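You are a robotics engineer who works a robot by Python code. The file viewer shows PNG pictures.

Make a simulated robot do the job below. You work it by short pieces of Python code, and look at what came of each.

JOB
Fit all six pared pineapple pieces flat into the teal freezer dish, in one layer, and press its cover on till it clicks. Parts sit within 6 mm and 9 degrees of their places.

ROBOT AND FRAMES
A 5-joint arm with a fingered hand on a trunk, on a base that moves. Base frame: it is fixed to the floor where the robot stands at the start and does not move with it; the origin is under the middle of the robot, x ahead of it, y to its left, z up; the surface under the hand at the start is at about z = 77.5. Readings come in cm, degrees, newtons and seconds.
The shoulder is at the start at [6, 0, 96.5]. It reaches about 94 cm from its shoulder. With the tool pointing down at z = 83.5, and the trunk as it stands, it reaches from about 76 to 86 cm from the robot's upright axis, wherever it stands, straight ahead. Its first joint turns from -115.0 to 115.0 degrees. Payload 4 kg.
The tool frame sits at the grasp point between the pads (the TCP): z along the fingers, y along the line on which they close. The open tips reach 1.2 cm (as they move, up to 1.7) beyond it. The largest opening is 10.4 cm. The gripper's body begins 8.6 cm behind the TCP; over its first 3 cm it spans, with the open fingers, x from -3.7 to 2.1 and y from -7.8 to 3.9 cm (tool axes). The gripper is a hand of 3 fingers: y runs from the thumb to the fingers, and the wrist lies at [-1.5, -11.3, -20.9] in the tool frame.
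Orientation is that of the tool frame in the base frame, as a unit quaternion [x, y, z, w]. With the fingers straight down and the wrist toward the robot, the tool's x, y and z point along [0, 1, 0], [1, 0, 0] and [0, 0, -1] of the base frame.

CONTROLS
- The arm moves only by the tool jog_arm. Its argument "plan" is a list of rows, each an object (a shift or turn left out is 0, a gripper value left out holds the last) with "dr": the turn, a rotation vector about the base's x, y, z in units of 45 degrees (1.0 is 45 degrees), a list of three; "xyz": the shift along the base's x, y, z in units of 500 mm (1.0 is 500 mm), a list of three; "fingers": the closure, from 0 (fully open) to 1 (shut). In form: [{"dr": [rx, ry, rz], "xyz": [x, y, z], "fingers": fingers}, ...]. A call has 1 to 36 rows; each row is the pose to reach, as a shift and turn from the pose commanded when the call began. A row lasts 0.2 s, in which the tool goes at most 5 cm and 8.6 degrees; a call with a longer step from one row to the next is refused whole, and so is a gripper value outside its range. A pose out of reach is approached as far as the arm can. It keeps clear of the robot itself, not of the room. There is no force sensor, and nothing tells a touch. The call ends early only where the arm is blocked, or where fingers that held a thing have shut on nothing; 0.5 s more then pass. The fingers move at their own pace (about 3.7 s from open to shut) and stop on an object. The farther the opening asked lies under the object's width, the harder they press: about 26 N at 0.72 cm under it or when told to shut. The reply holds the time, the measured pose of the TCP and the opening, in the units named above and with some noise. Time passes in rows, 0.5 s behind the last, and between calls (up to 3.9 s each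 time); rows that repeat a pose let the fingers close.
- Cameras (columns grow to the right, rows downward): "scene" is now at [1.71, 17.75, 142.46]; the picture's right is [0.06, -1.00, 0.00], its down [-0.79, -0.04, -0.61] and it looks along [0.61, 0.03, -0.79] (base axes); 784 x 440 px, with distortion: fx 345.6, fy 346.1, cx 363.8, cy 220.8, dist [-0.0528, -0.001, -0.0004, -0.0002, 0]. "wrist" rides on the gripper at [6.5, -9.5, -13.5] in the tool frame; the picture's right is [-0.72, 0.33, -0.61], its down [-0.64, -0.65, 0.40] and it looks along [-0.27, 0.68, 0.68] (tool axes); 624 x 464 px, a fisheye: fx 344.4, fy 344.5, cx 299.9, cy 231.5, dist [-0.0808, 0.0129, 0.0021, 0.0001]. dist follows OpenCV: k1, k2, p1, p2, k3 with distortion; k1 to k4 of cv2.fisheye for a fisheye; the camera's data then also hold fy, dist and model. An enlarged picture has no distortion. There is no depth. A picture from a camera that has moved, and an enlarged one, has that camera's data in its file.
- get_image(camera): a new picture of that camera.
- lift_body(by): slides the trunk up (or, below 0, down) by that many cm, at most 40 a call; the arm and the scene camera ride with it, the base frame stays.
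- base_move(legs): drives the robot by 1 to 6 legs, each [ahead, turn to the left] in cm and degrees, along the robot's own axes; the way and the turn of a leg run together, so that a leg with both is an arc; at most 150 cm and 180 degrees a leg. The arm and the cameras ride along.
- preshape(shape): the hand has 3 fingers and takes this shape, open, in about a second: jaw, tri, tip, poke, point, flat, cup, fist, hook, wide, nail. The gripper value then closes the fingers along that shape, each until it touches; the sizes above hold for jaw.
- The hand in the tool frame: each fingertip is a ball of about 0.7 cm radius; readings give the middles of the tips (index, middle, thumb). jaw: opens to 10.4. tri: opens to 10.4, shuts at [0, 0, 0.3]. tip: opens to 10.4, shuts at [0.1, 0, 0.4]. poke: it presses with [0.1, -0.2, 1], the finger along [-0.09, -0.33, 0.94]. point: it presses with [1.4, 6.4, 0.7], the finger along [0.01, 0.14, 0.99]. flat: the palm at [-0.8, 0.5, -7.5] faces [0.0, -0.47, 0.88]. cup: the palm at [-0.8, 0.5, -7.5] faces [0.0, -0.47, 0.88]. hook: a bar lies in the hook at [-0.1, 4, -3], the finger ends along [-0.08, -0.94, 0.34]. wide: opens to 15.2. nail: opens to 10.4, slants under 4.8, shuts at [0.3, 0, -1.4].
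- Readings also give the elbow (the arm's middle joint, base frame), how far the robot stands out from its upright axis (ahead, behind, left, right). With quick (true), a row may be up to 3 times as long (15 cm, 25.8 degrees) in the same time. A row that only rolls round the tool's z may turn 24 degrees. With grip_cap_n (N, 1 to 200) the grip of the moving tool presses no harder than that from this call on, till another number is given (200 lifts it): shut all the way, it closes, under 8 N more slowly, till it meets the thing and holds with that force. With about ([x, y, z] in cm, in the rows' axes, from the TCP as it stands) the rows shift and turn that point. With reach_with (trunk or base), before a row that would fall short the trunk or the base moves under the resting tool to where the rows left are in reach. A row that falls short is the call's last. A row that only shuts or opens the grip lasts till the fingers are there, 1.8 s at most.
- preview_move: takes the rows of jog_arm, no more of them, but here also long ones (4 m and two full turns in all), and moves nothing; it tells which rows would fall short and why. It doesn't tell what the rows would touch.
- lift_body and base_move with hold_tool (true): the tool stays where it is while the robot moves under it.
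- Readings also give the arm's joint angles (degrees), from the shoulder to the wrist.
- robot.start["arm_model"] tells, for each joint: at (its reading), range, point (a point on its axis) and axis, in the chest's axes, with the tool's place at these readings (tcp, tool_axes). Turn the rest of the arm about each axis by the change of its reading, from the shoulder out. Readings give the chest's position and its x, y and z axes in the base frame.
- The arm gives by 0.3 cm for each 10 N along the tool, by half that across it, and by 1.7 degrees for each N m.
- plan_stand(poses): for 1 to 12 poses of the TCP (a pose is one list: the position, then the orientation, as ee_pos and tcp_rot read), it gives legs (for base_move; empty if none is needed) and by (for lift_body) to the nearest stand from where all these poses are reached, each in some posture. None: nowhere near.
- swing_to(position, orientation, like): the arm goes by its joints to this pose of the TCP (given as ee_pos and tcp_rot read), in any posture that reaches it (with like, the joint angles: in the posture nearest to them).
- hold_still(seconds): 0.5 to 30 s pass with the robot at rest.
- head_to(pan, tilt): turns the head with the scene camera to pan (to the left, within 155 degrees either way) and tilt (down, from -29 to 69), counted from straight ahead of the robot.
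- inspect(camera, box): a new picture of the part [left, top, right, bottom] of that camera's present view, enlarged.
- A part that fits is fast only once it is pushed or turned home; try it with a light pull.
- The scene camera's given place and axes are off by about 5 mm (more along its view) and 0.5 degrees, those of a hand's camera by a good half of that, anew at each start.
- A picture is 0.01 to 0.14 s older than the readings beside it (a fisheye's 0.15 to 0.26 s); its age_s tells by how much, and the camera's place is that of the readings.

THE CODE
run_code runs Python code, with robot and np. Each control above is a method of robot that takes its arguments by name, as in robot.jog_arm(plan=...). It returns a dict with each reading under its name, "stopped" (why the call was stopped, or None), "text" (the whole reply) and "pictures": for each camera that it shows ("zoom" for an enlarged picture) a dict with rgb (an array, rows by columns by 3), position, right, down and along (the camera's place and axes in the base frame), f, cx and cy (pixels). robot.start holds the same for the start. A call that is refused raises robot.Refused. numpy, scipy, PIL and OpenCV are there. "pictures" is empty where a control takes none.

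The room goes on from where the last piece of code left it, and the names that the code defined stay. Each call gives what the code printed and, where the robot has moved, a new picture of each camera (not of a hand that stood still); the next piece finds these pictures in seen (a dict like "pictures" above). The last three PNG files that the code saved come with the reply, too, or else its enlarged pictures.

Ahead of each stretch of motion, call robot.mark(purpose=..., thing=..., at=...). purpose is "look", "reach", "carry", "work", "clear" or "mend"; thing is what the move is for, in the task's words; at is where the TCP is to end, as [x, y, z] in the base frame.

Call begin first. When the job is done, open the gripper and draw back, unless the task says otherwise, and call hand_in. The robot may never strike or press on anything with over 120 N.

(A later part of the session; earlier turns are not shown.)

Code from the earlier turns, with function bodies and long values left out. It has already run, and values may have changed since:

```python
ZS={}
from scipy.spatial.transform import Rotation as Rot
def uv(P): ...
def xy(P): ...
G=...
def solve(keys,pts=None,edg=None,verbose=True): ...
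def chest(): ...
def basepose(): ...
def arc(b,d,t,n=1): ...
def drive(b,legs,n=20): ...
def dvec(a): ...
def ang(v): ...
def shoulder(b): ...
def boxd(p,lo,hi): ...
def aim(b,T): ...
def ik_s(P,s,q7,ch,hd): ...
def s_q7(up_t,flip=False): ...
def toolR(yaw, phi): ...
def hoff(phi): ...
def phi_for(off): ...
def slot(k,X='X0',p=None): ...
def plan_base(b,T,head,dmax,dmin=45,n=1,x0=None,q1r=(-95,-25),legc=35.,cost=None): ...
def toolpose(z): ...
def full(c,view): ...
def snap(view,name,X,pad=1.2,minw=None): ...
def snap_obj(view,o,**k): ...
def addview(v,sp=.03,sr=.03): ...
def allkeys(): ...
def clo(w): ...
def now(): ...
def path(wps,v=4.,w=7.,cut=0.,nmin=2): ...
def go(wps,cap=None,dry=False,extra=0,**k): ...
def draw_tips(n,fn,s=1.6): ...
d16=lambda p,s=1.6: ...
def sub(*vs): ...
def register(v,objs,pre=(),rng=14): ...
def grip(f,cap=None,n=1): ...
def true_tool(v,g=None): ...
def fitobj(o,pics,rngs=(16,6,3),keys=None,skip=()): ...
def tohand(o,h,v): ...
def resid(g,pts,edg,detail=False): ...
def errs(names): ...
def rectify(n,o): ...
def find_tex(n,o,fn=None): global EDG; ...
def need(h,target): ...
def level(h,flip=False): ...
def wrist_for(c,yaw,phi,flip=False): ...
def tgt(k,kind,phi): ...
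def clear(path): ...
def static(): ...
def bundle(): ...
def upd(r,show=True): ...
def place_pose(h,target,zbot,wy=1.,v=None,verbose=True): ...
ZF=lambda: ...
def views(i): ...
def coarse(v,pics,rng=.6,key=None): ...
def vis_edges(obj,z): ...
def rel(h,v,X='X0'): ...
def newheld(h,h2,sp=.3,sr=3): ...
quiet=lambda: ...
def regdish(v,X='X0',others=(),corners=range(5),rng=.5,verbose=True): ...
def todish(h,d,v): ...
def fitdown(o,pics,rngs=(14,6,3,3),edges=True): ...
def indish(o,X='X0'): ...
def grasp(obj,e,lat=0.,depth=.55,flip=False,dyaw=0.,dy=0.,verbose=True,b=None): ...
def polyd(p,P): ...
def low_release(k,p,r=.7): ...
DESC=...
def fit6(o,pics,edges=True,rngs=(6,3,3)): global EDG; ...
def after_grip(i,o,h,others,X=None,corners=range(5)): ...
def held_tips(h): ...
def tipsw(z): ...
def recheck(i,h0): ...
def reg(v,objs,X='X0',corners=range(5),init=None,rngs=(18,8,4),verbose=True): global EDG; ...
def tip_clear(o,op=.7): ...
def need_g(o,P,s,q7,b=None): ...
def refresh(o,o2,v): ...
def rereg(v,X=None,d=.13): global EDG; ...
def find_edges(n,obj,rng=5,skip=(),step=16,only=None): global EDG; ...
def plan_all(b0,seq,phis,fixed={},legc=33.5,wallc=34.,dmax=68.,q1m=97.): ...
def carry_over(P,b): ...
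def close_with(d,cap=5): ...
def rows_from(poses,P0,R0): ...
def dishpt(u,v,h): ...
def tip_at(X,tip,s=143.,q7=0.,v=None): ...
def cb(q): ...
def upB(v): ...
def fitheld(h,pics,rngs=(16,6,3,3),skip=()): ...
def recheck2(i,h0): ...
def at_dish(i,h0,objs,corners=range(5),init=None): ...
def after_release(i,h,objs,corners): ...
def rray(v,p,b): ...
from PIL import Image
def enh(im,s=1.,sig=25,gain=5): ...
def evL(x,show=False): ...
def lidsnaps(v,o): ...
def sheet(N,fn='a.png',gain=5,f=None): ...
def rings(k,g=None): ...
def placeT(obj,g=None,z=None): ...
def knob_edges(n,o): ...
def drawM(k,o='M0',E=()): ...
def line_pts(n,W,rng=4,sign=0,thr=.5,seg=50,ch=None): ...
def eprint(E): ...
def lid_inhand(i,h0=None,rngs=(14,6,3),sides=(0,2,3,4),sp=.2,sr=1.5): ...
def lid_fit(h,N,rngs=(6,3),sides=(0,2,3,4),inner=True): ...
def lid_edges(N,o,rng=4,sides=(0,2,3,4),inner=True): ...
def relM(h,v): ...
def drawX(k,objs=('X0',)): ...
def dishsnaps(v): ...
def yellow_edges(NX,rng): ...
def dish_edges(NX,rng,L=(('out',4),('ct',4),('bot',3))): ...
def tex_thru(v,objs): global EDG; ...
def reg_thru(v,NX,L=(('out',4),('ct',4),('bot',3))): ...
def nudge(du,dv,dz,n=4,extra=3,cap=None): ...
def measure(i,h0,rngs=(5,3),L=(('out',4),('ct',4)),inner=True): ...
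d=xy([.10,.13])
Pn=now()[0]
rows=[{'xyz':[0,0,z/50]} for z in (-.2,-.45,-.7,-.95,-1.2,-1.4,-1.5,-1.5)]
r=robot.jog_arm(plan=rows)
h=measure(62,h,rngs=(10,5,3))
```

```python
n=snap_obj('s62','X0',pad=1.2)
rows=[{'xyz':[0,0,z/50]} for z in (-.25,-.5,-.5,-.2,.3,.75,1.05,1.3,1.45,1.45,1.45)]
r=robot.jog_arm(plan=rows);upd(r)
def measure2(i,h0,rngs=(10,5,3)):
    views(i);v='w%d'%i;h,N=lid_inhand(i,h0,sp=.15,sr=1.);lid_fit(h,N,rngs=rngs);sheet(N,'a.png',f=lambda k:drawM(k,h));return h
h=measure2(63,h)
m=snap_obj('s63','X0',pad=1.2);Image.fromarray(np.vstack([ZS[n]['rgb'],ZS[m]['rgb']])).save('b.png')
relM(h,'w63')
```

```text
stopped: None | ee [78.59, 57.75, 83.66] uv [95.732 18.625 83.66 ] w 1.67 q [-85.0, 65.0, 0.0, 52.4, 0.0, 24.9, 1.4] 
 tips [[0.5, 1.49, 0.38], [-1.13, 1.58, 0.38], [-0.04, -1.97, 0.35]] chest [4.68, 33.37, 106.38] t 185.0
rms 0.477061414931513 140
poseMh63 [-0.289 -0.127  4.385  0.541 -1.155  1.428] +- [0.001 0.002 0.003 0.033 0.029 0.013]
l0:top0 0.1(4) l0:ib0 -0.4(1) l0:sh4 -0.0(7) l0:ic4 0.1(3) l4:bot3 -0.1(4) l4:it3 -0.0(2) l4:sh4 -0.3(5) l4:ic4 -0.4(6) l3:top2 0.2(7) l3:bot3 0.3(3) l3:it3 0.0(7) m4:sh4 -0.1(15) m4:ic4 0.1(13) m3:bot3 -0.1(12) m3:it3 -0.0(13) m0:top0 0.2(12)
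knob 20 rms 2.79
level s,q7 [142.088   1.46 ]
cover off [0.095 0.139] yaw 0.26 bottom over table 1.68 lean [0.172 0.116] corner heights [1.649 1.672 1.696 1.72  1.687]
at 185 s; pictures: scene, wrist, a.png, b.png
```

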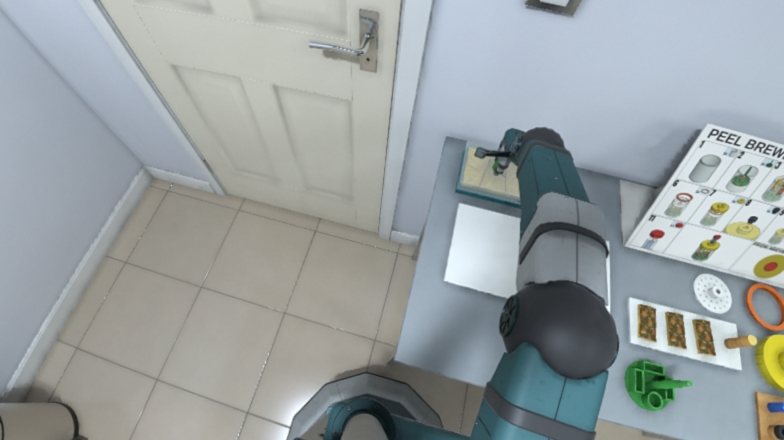

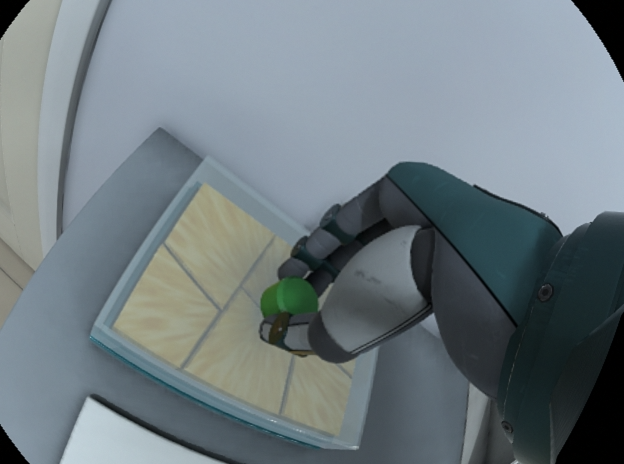

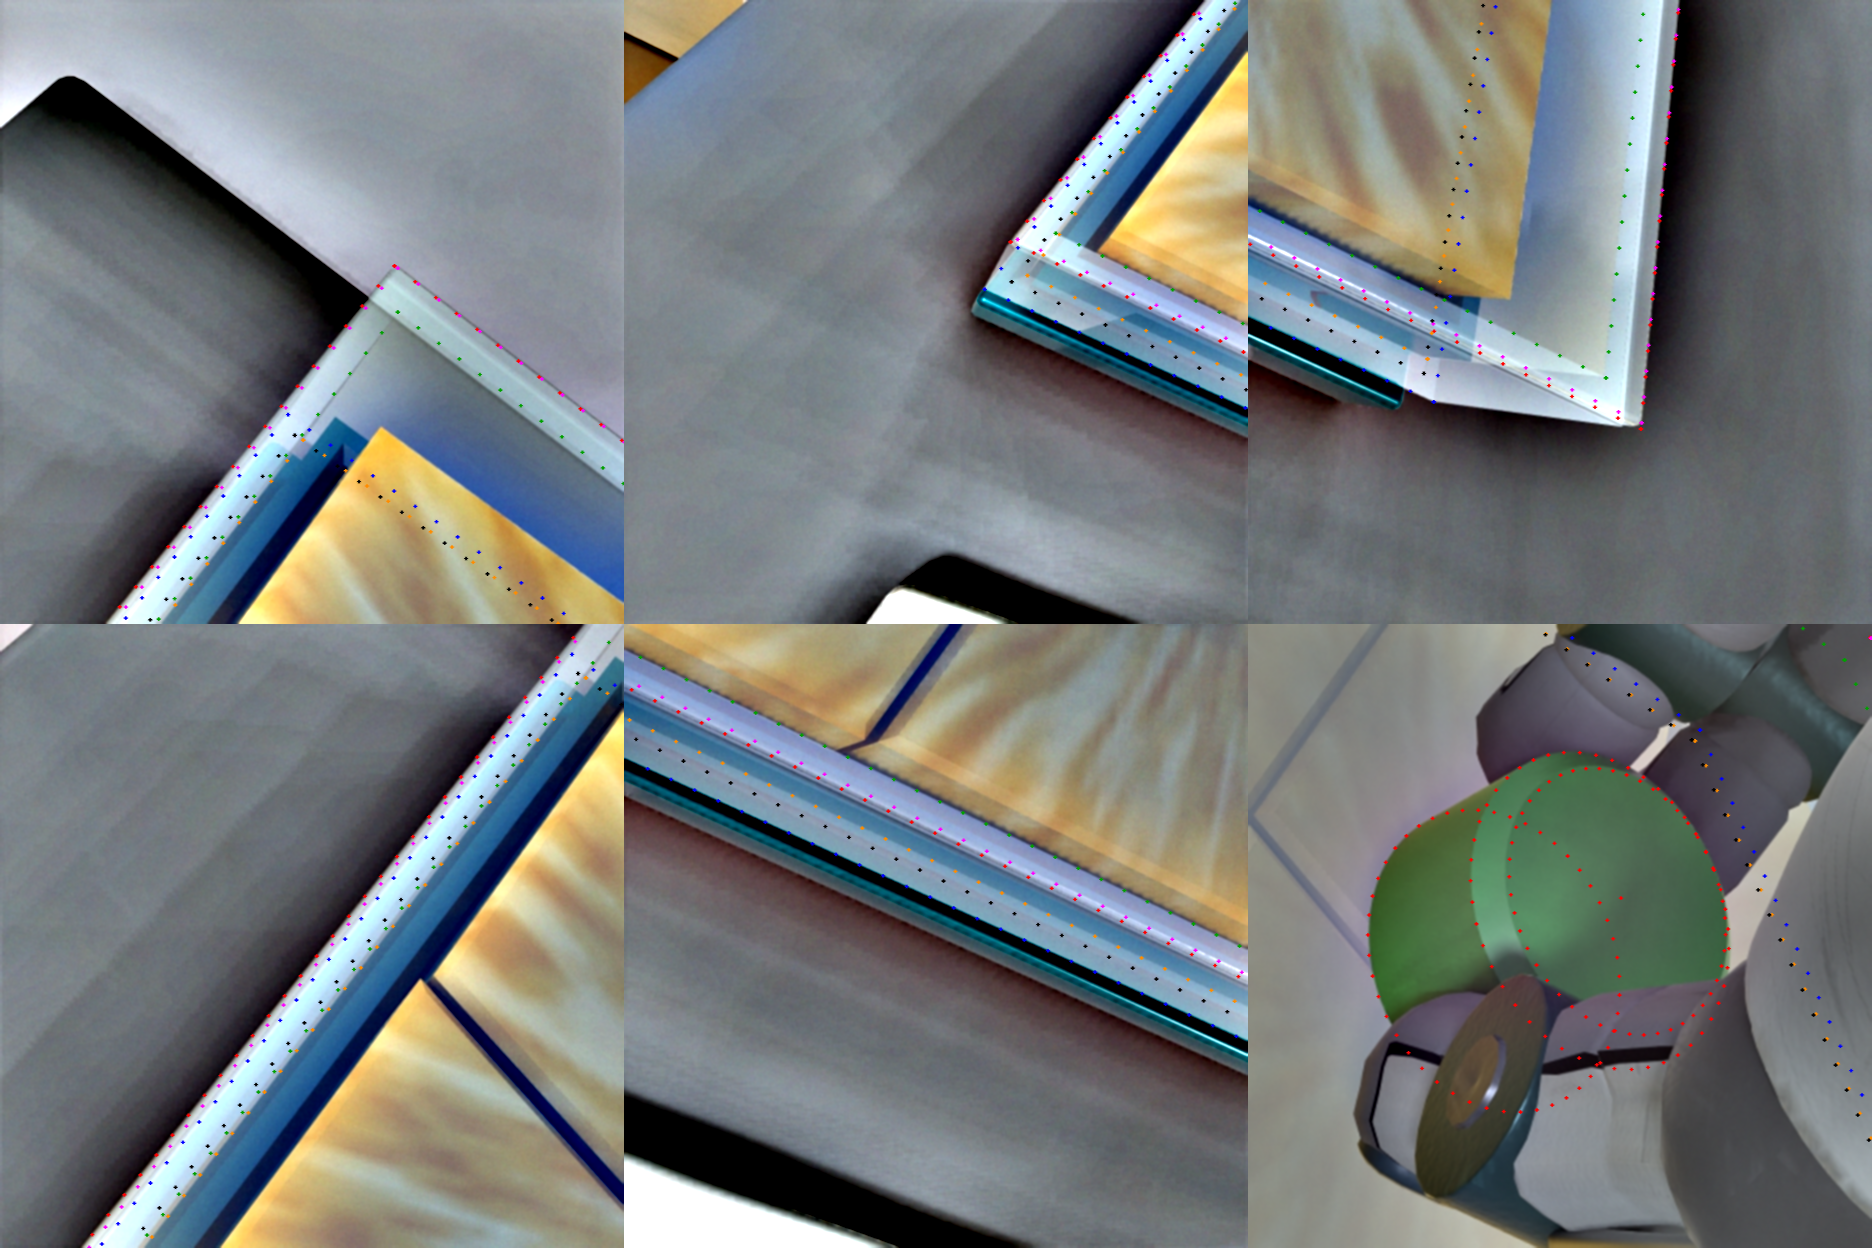

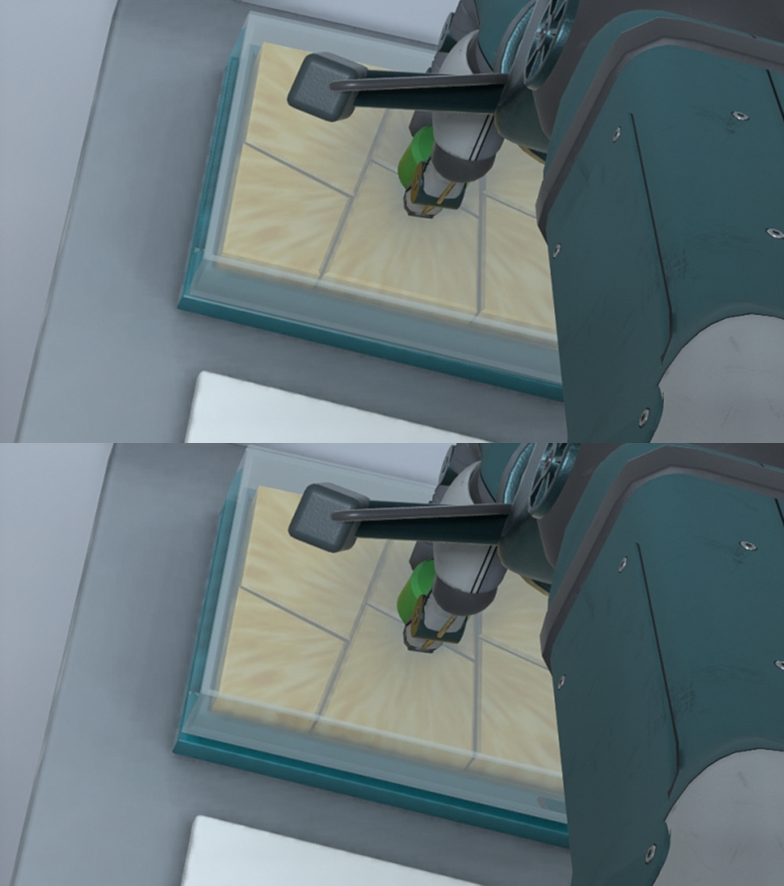

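```python
NX=dishsnaps('w63');reg_thru('w63',NX,(('out',4),('ct',4)));relM('Mh63','w63')
for v in('w61','w62','w63'):
    Pt,Rt_=true_tool(v);print(v,uv(Pt[:2]),Pt[2],Rot.from_matrix(Rt_@true_tool('w61')[1].T).as_rotvec(degrees=True))
# refit the pressed state from its top edges and knob only
def top_fit(i,rng=3):
    v='w%d'%i;h='Mh%d'%i;N=[v+'_'+k for k in('l0','l4','l3','m4','m3','knob','m0')]
    for k in range(2):
        E=[e for e in lid_edges(N,h,rng) if e[2][0] in('top','sh','it','k0','k1','k2') and not(e[2][0][0]=='k' and np.abs(resid(G,[],[e])).max()>3)];solve(['pose'+h],[],E,verbose=k==1)
    eprint(E);relM(h,v)
for i in(61,62,63): top_fit(i)
Image.fromarray(np.vstack([np.hstack([enh(ZS['w%d_%s'%(i,k)]['rgb'][170:482,150:462],2,sig=40,gain=3) for i in(61,62,63)]) for k in('l4','l3')]+[np.hstack([enh(ZS['w%d_l0'%i]['rgb'][230:542,180:492],2,sig=40,gain=3) for i in(61,62,63)])])).save('a.png')
```

```text
rms 0.43945946564533617 668
vieww63 [ 0.122 -0.094  0.017  0.083  0.277 -0.17 ] +- [0.014 0.01  0.011 0.026 0.05  0.016]
x0:sh2 0.0(5) x0:sh1 1.4(5) x1:sh3 0.2(5) x2:sh3 -0.2(5) x3:sh1 1.4(6) x3:sh3 0.7(7) x5:sh3 0.4(5) x0:out4 0.0(6) x0:ct4 -0.1(5) x1:out4 -0.6(5) x1:ct4 -0.5(5) x3:out4 -0.1(15) x3:ct4 -0.1(14)
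w63_Dd  tex 194 rms 0.64
w63_Ed  tex 116 rms 0.96
w63_Fd  tex 138 rms 1.06
w63_Cd  tex 126 rms 0.69
cover off [0.076 0.036] yaw 0.09 bottom over table 1.64 lean [ 0.386 -0.079] corner heights [1.612 1.596 1.619 1.675 1.698]
w61 [95.633 18.537] 83.50981263739918 [0. 0. 0.]
w62 [95.694 18.522] 82.91682050210444 [ 0.098 -0.128 -0.101]
w63 [95.764 18.532] 83.4763784887374 [ 0.01  -0.009 -0.048]
rms 0.49856304041985816 98
poseMh61 [-0.306 -0.112  4.378  0.23  -1.732  1.485] +- [0.003 0.005 0.004 0.068 0.057 0.019]
l0:top0 0.1(4) l0:sh4 -0.3(7) l4:it3 0.0(2) l4:sh4 -0.2(5) l3:top2 0.1(7) l3:it3 -0.2(7) m4:sh4 0.2(15) m3:it3 0.0(13) m0:top0 0.3(12)
knob 20 rms 0.65
cover off [-0.041  0.022] yaw 0.08 bottom over table 1.68 lean [0.149 0.532] corner heights [1.59  1.698 1.756 1.778 1.623]
rms 0.24558754529656407 96
poseMh62 [-0.327 -0.136  4.349  0.646 -1.186  1.154] +- [0.003 0.005 0.004 0.062 0.054 0.019]
l0:top0 -0.0(4) l0:sh4 0.2(7) l4:it3 -0.2(2) l4:sh4 -0.1(5) l3:top2 0.0(7) l3:it3 -0.0(7) m4:sh4 -0.0(15) m3:it3 -0.1(13) m0:top0 0.0(12)
knob 18 rms 0.51
cover off [ 0.005 -0.009] yaw 0.31 bottom over table 1.12 lean [ 0.347 -0.084] corner heights [1.093 1.075 1.095 1.144 1.17 ]
rms 0.4047426449286111 97
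poseMh63 [-0.287 -0.134  4.386  0.581 -1.124  1.425] +- [0.003 0.005 0.004 0.066 0.056 0.019]
l0:top0 0.2(4) l0:sh4 0.0(7) l4:it3 -0.1(2) l4:sh4 -0.3(5) l3:top2 0.2(7) l3:it3 0.1(7) m4:sh4 -0.0(15) m3:it3 -0.1(13) m0:top0 0.2(12)
knob 19 rms 0.56
cover off [0.07  0.039] yaw 0.09 bottom over table 1.64 lean [ 0.422 -0.114] corner heights [1.612 1.589 1.612 1.672 1.706]
at 185 s; pictures: a.png
```

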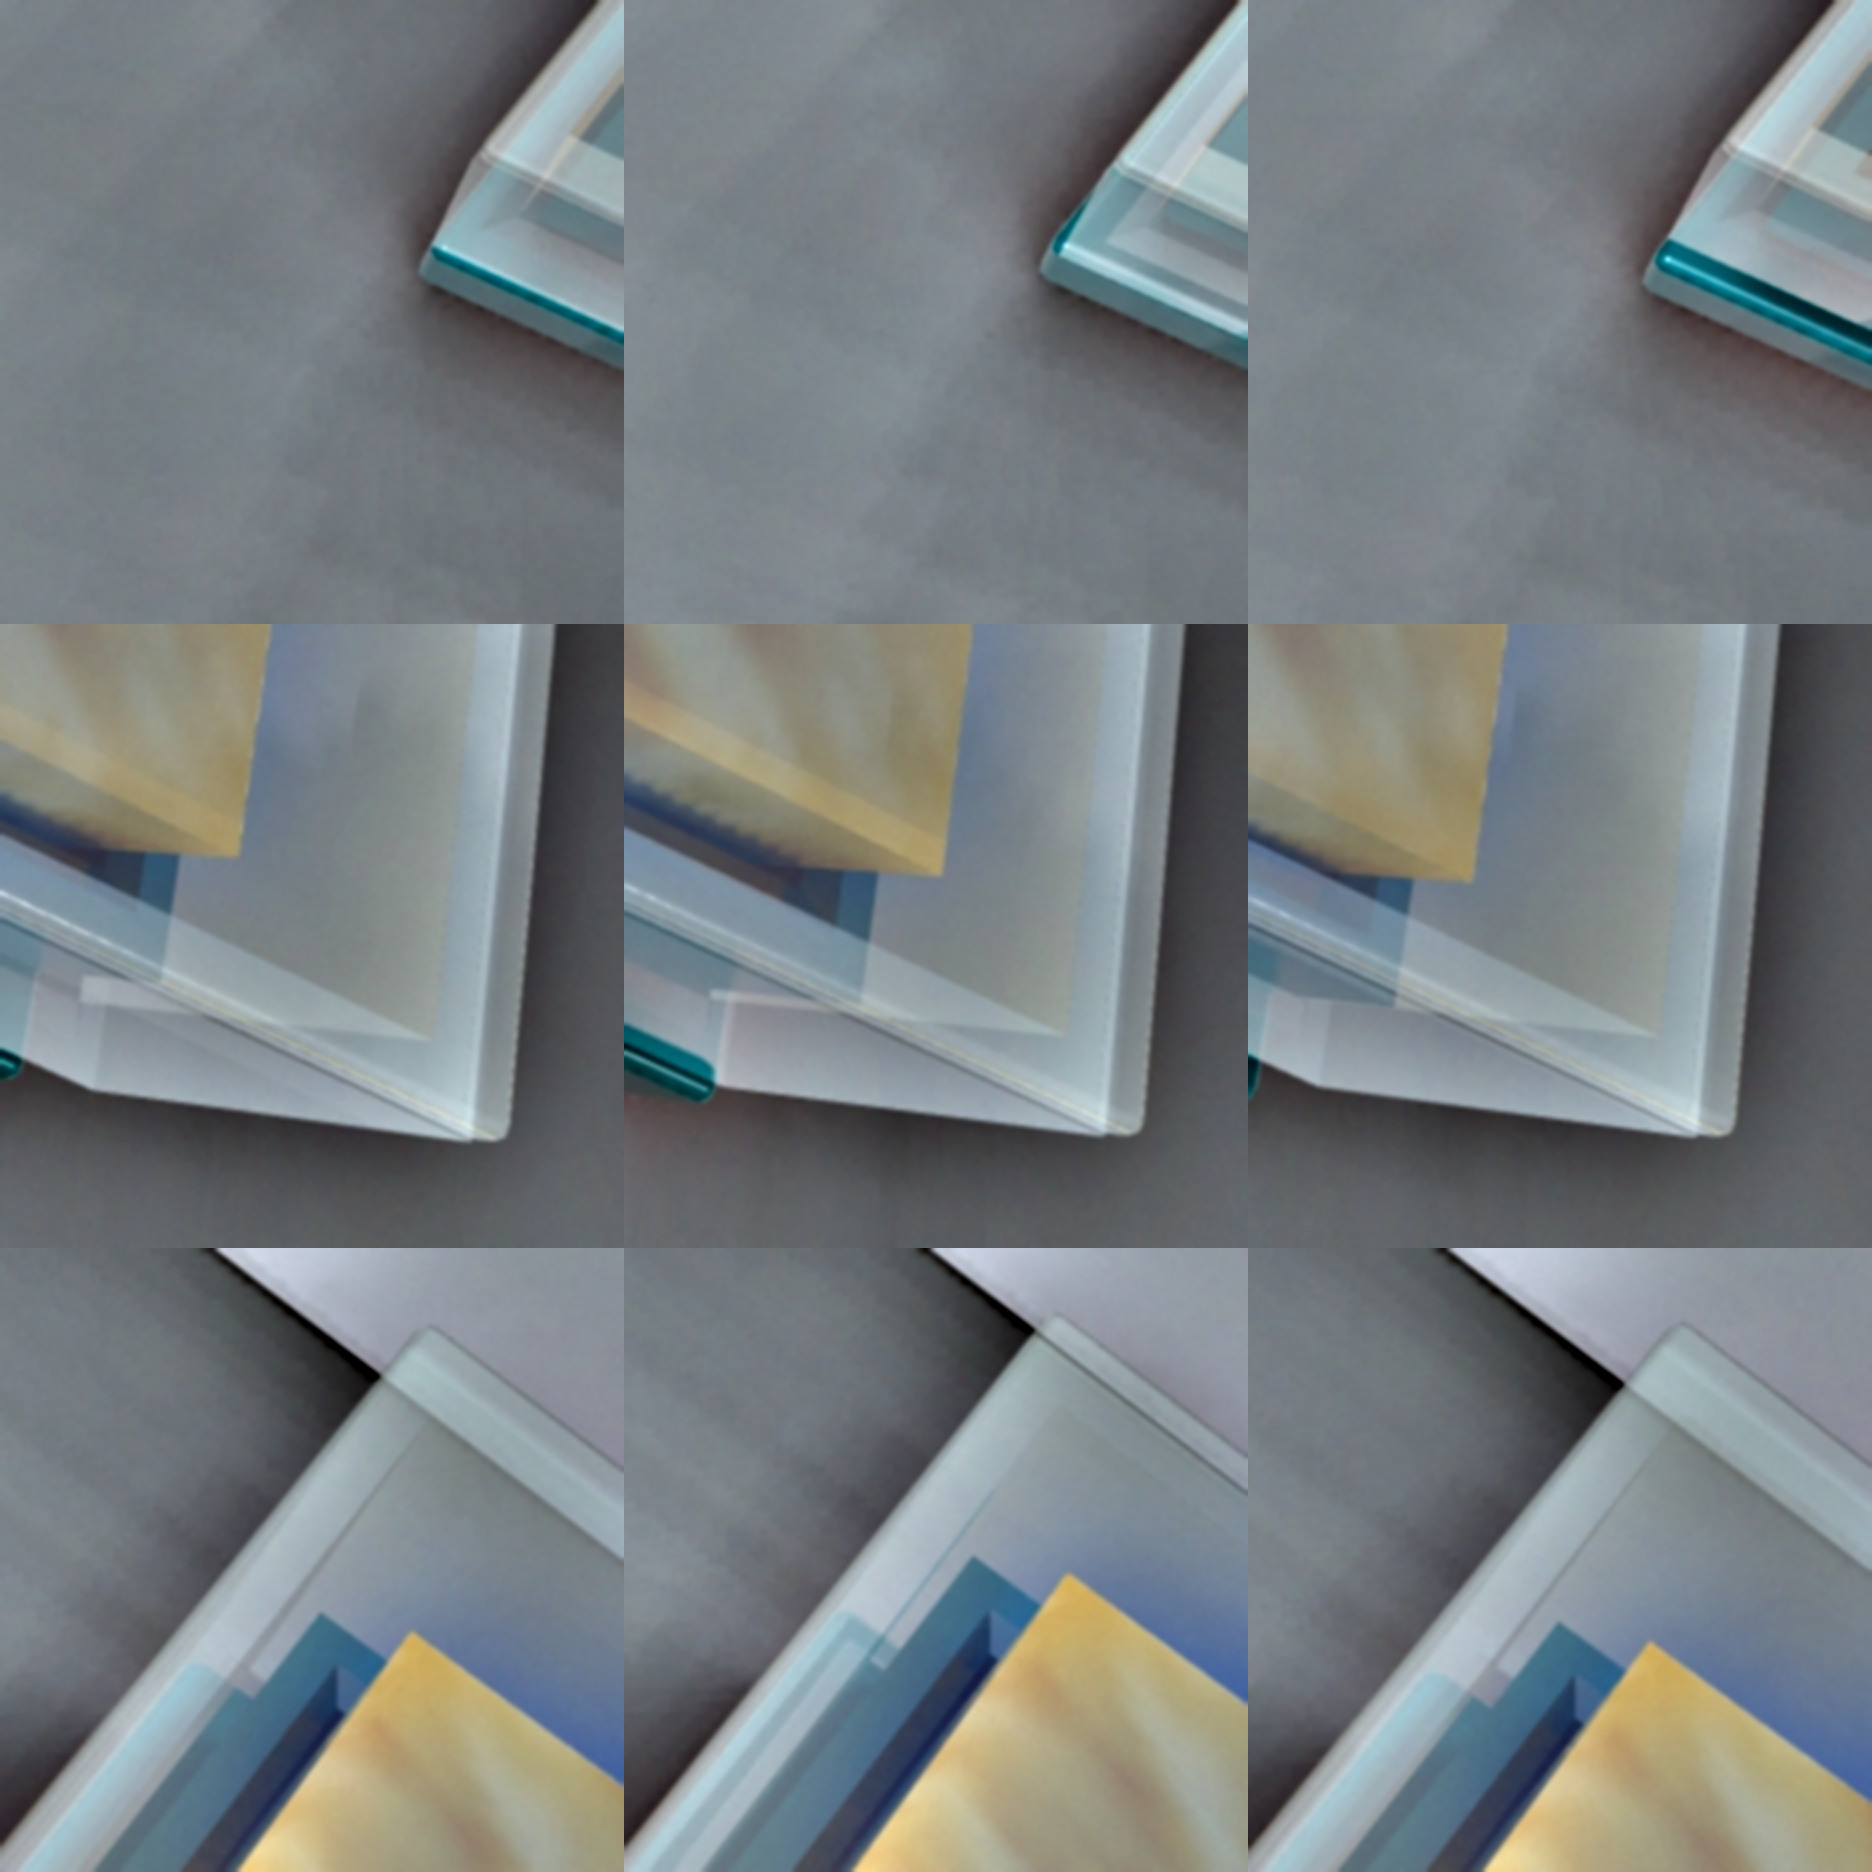

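```python
Pn=now()[0]
robot.mark(purpose='mend',thing=DESC['L'],at=[round(Pn[0],1),round(Pn[1],1),86.1])
nudge(-.05,-.02,.5,n=3,extra=3,cap=2)
h=measure(64,'Mh63',rngs=(12,5,3))
```

```text
stopped: None | ee [78.66, 57.53, 84.13] uv [95.701 18.396 84.13 ] w 1.81 q [-84.9, 64.3, 0.0, 52.9, 0.0, 25.1, 1.4] 
 tips [[0.63, 1.62, 0.48], [-1.13, 1.58, 0.38], [-0.01, -2.08, 0.26]] chest [4.69, 33.37, 106.38] t 186.7
rms 0.26047356608097455 141
poseMh64 [-0.22  -0.089  4.418 -0.355 -0.27   1.196] +- [0.001 0.002 0.003 0.033 0.028 0.013]
l0:top0 -0.0(4) l0:sh4 -0.1(8) l0:ic4 -0.3(3) l4:bot3 -0.1(4) l4:it3 -0.1(3) l4:sh4 -0.2(5) l4:ic4 -0.4(6) l3:top2 -0.0(7) l3:bot3 0.0(3) l3:it3 -0.1(7) m4:sh4 0.1(15) m4:ic4 0.1(13) m3:bot3 0.1(12) m3:it3 -0.0(13) m0:top0 0.1(12)
knob 20 rms 0.47
level s,q7 [143.004   0.042]
rms 0.4389951110407596 662
vieww64 [ 0.154 -0.134 -0.171  0.065  0.191 -0.169] +- [0.015 0.011 0.011 0.027 0.05  0.016]
x0:sh2 0.2(5) x0:sh1 1.3(6) x1:sh3 0.2(4) x2:sh3 -0.3(5) x3:sh1 1.5(6) x3:sh3 0.6(7) x5:sh3 0.3(5) x0:out4 -0.1(5) x0:ct4 -0.1(6) x1:out4 -0.6(5) x1:ct4 -0.5(5) x3:out4 -0.1(14) x3:ct4 -0.2(14)
w64_Dd  tex 198 rms 0.62
w64_Ed  tex 116 rms 1.00
w64_Fd  tex 136 rms 1.05
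w64_Cd  tex 119 rms 0.70
cover off [-0.013  0.023] yaw 0.26 bottom over table 2.12 lean [-0.612 -0.797] corner heights [2.308 2.146 2.029 1.94  2.172]
at 187 s; pictures: scene, wrist, a.png, b.png
```

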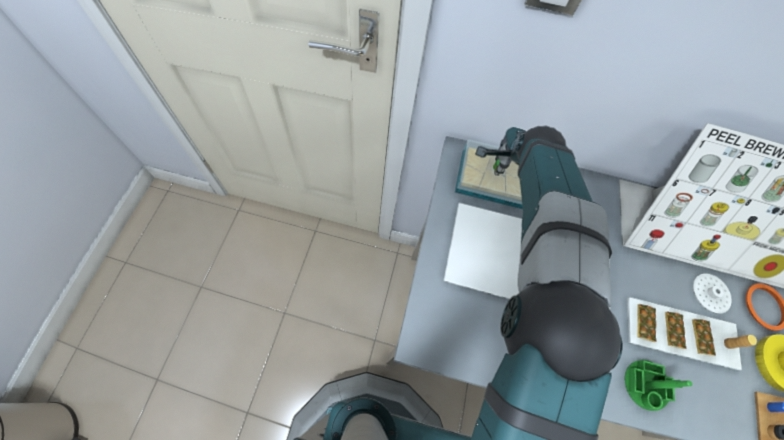

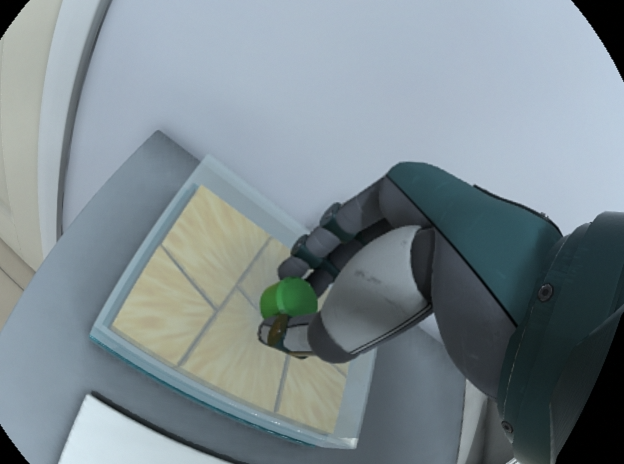

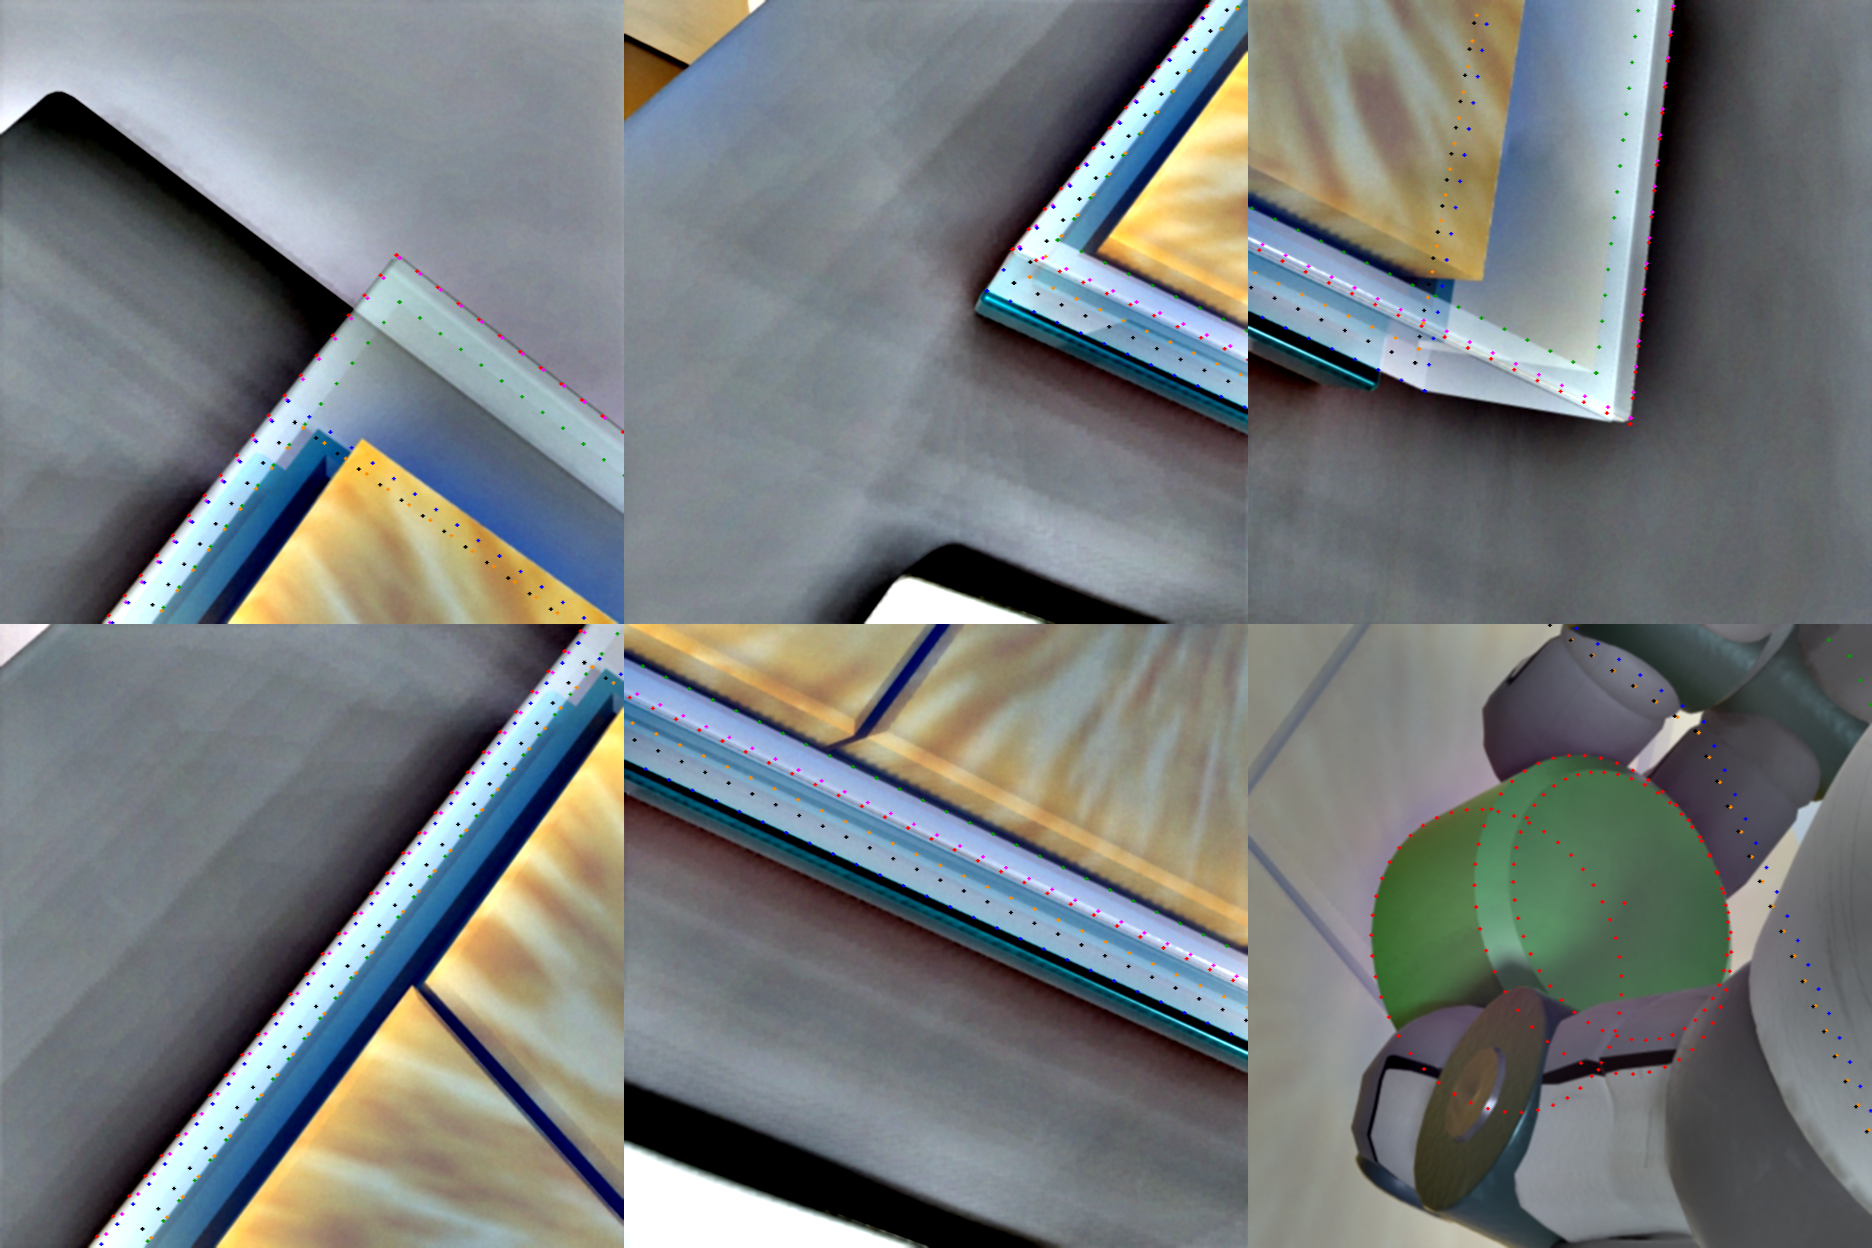

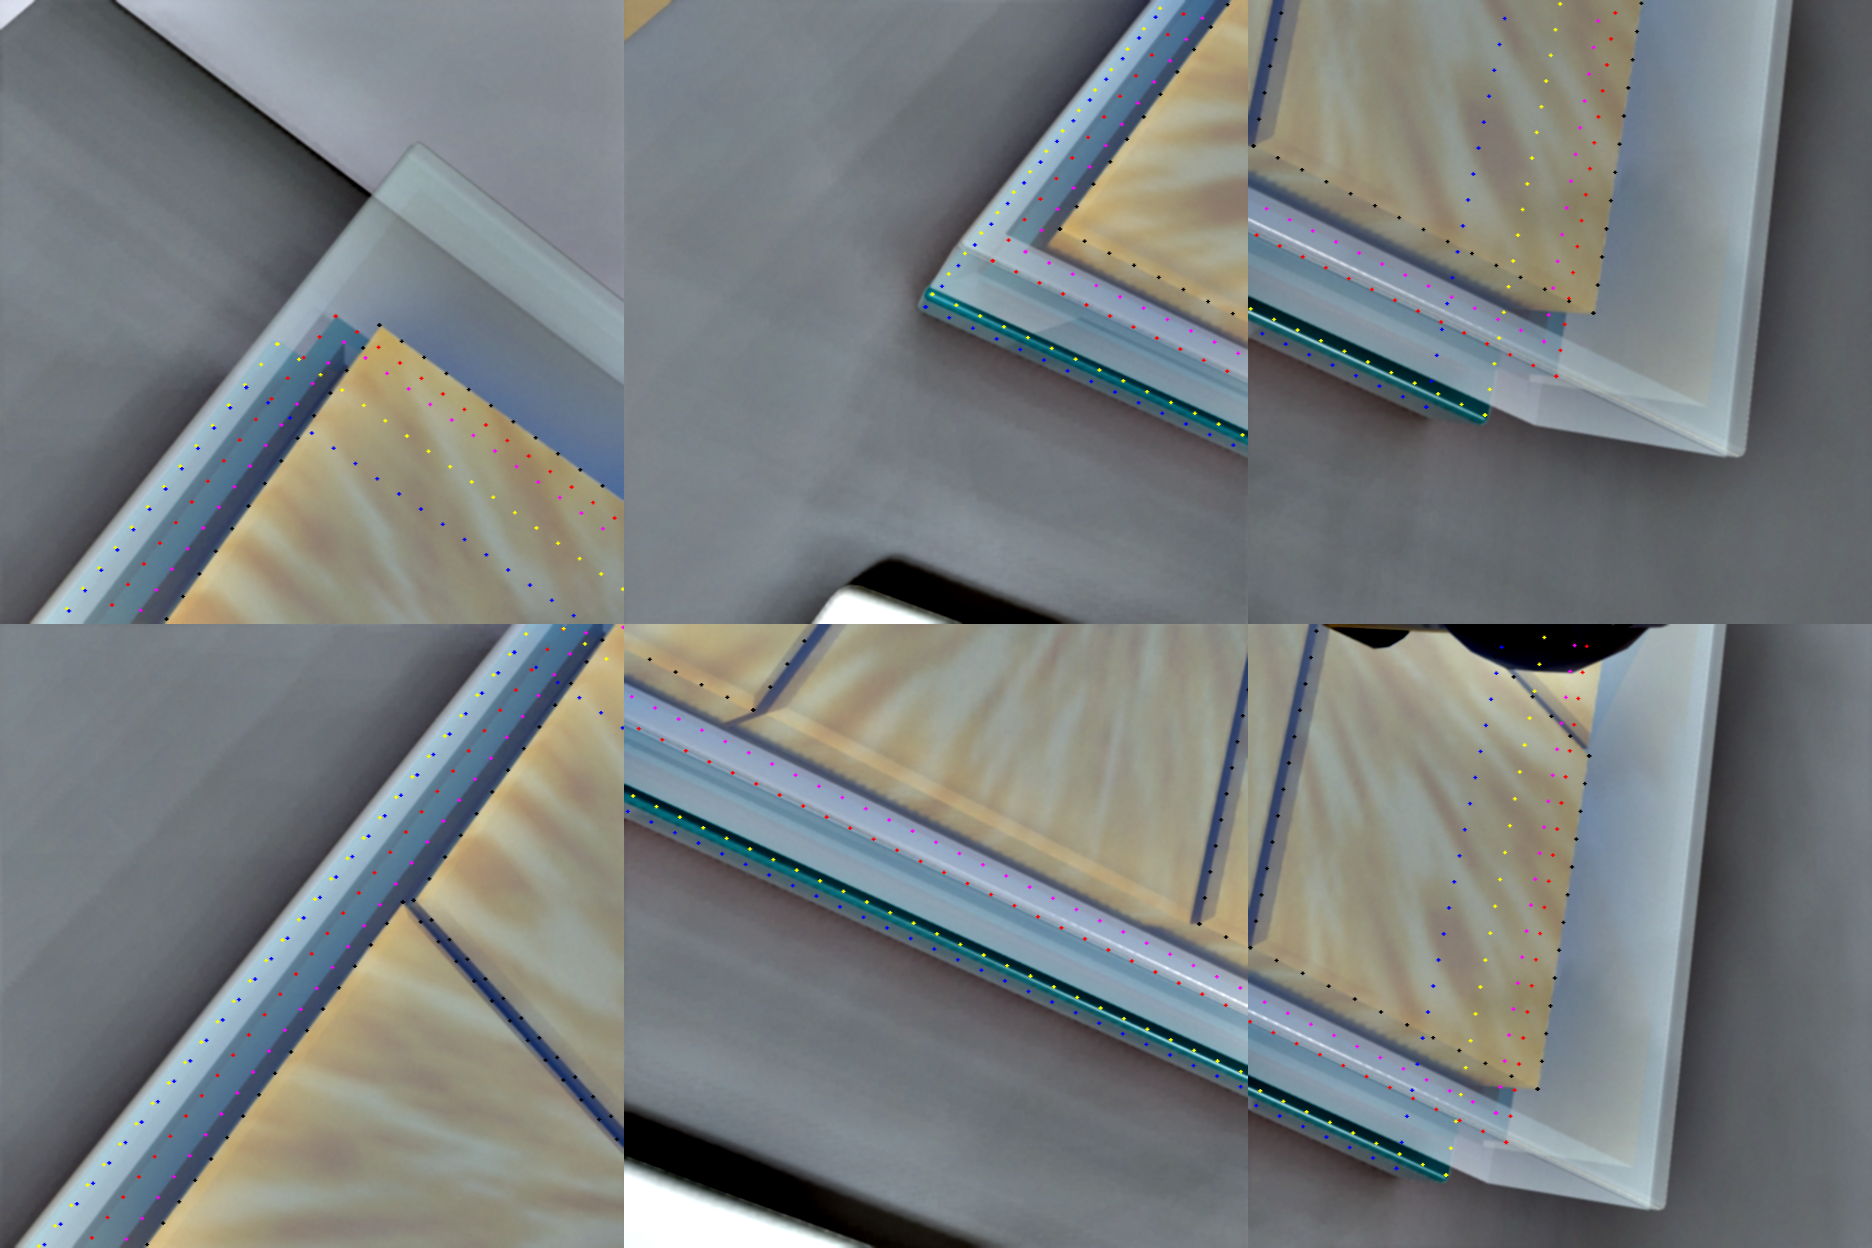

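```python
nudge(0,0,2.1,n=5,extra=3,cap=15)
h=measure(65,'Mh63',rngs=(12,5,3))
```

```text
stopped: None | ee [78.56, 57.54, 86.18] uv [95.615 18.448 86.18 ] w 1.74 q [-85.0, 62.4, 0.0, 53.0, 0.0, 26.8, 1.4] 
 tips [[0.59, 1.48, 0.51], [-1.13, 1.58, 0.38], [0.0, -1.86, 0.29]] chest [4.69, 33.37, 106.38] t 188.3
rms 0.621318424017378 162
poseMh65 [-0.332 -0.08   4.371  0.253 -1.618  0.549] +- [0.001 0.002 0.003 0.027 0.026 0.014]
l0:top0 1.2(5) l0:ib0 -0.2(5) l0:sh4 0.1(7) l0:ic4 -0.8(3) l4:bot3 -0.4(4) l4:it3 0.6(2) l4:sh4 -0.2(5) l4:ic4 -0.3(6) l3:top2 0.1(7) l3:ib2 -0.0(6) l3:bot3 -0.5(3) l3:it3 0.1(7) m4:sh4 0.3(15) m4:ic4 0.4(12) m3:bot3 -0.4(13) m3:it3 0.3(13) m0:top0 -0.9(12) m0:ib0 -0.3(12)
knob 19 rms 1.05
level s,q7 [142.366   2.247]
rms 0.4320009333658623 689
vieww65 [ 0.072 -0.118  0.025 -0.064  0.2   -0.154] +- [0.018 0.013 0.012 0.031 0.055 0.017]
x0:sh2 0.3(5) x0:sh1 0.9(6) x1:sh3 -0.1(4) x2:sh3 -0.6(5) x3:sh1 1.3(6) x3:sh3 0.7(7) x5:sh3 -0.3(5) x0:out4 -0.4(6) x0:ct4 -0.4(6) x1:out4 -1.8(4) x1:ct4 -0.8(5) x3:out4 -0.0(11) x3:ct4 -0.1(14)
w65_Dd  tex 197 rms 0.57
w65_Ed  tex 114 rms 1.02
w65_Fd  tex 155 rms 0.71
w65_Cd  tex 133 rms 0.91
cover off [ 0.016 -0.007] yaw 0.96 bottom over table 4.26 lean [0.101 0.455] corner heights [4.187 4.279 4.327 4.343 4.211]
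at 188 s; pictures: scene, wrist, a.png, b.png
```

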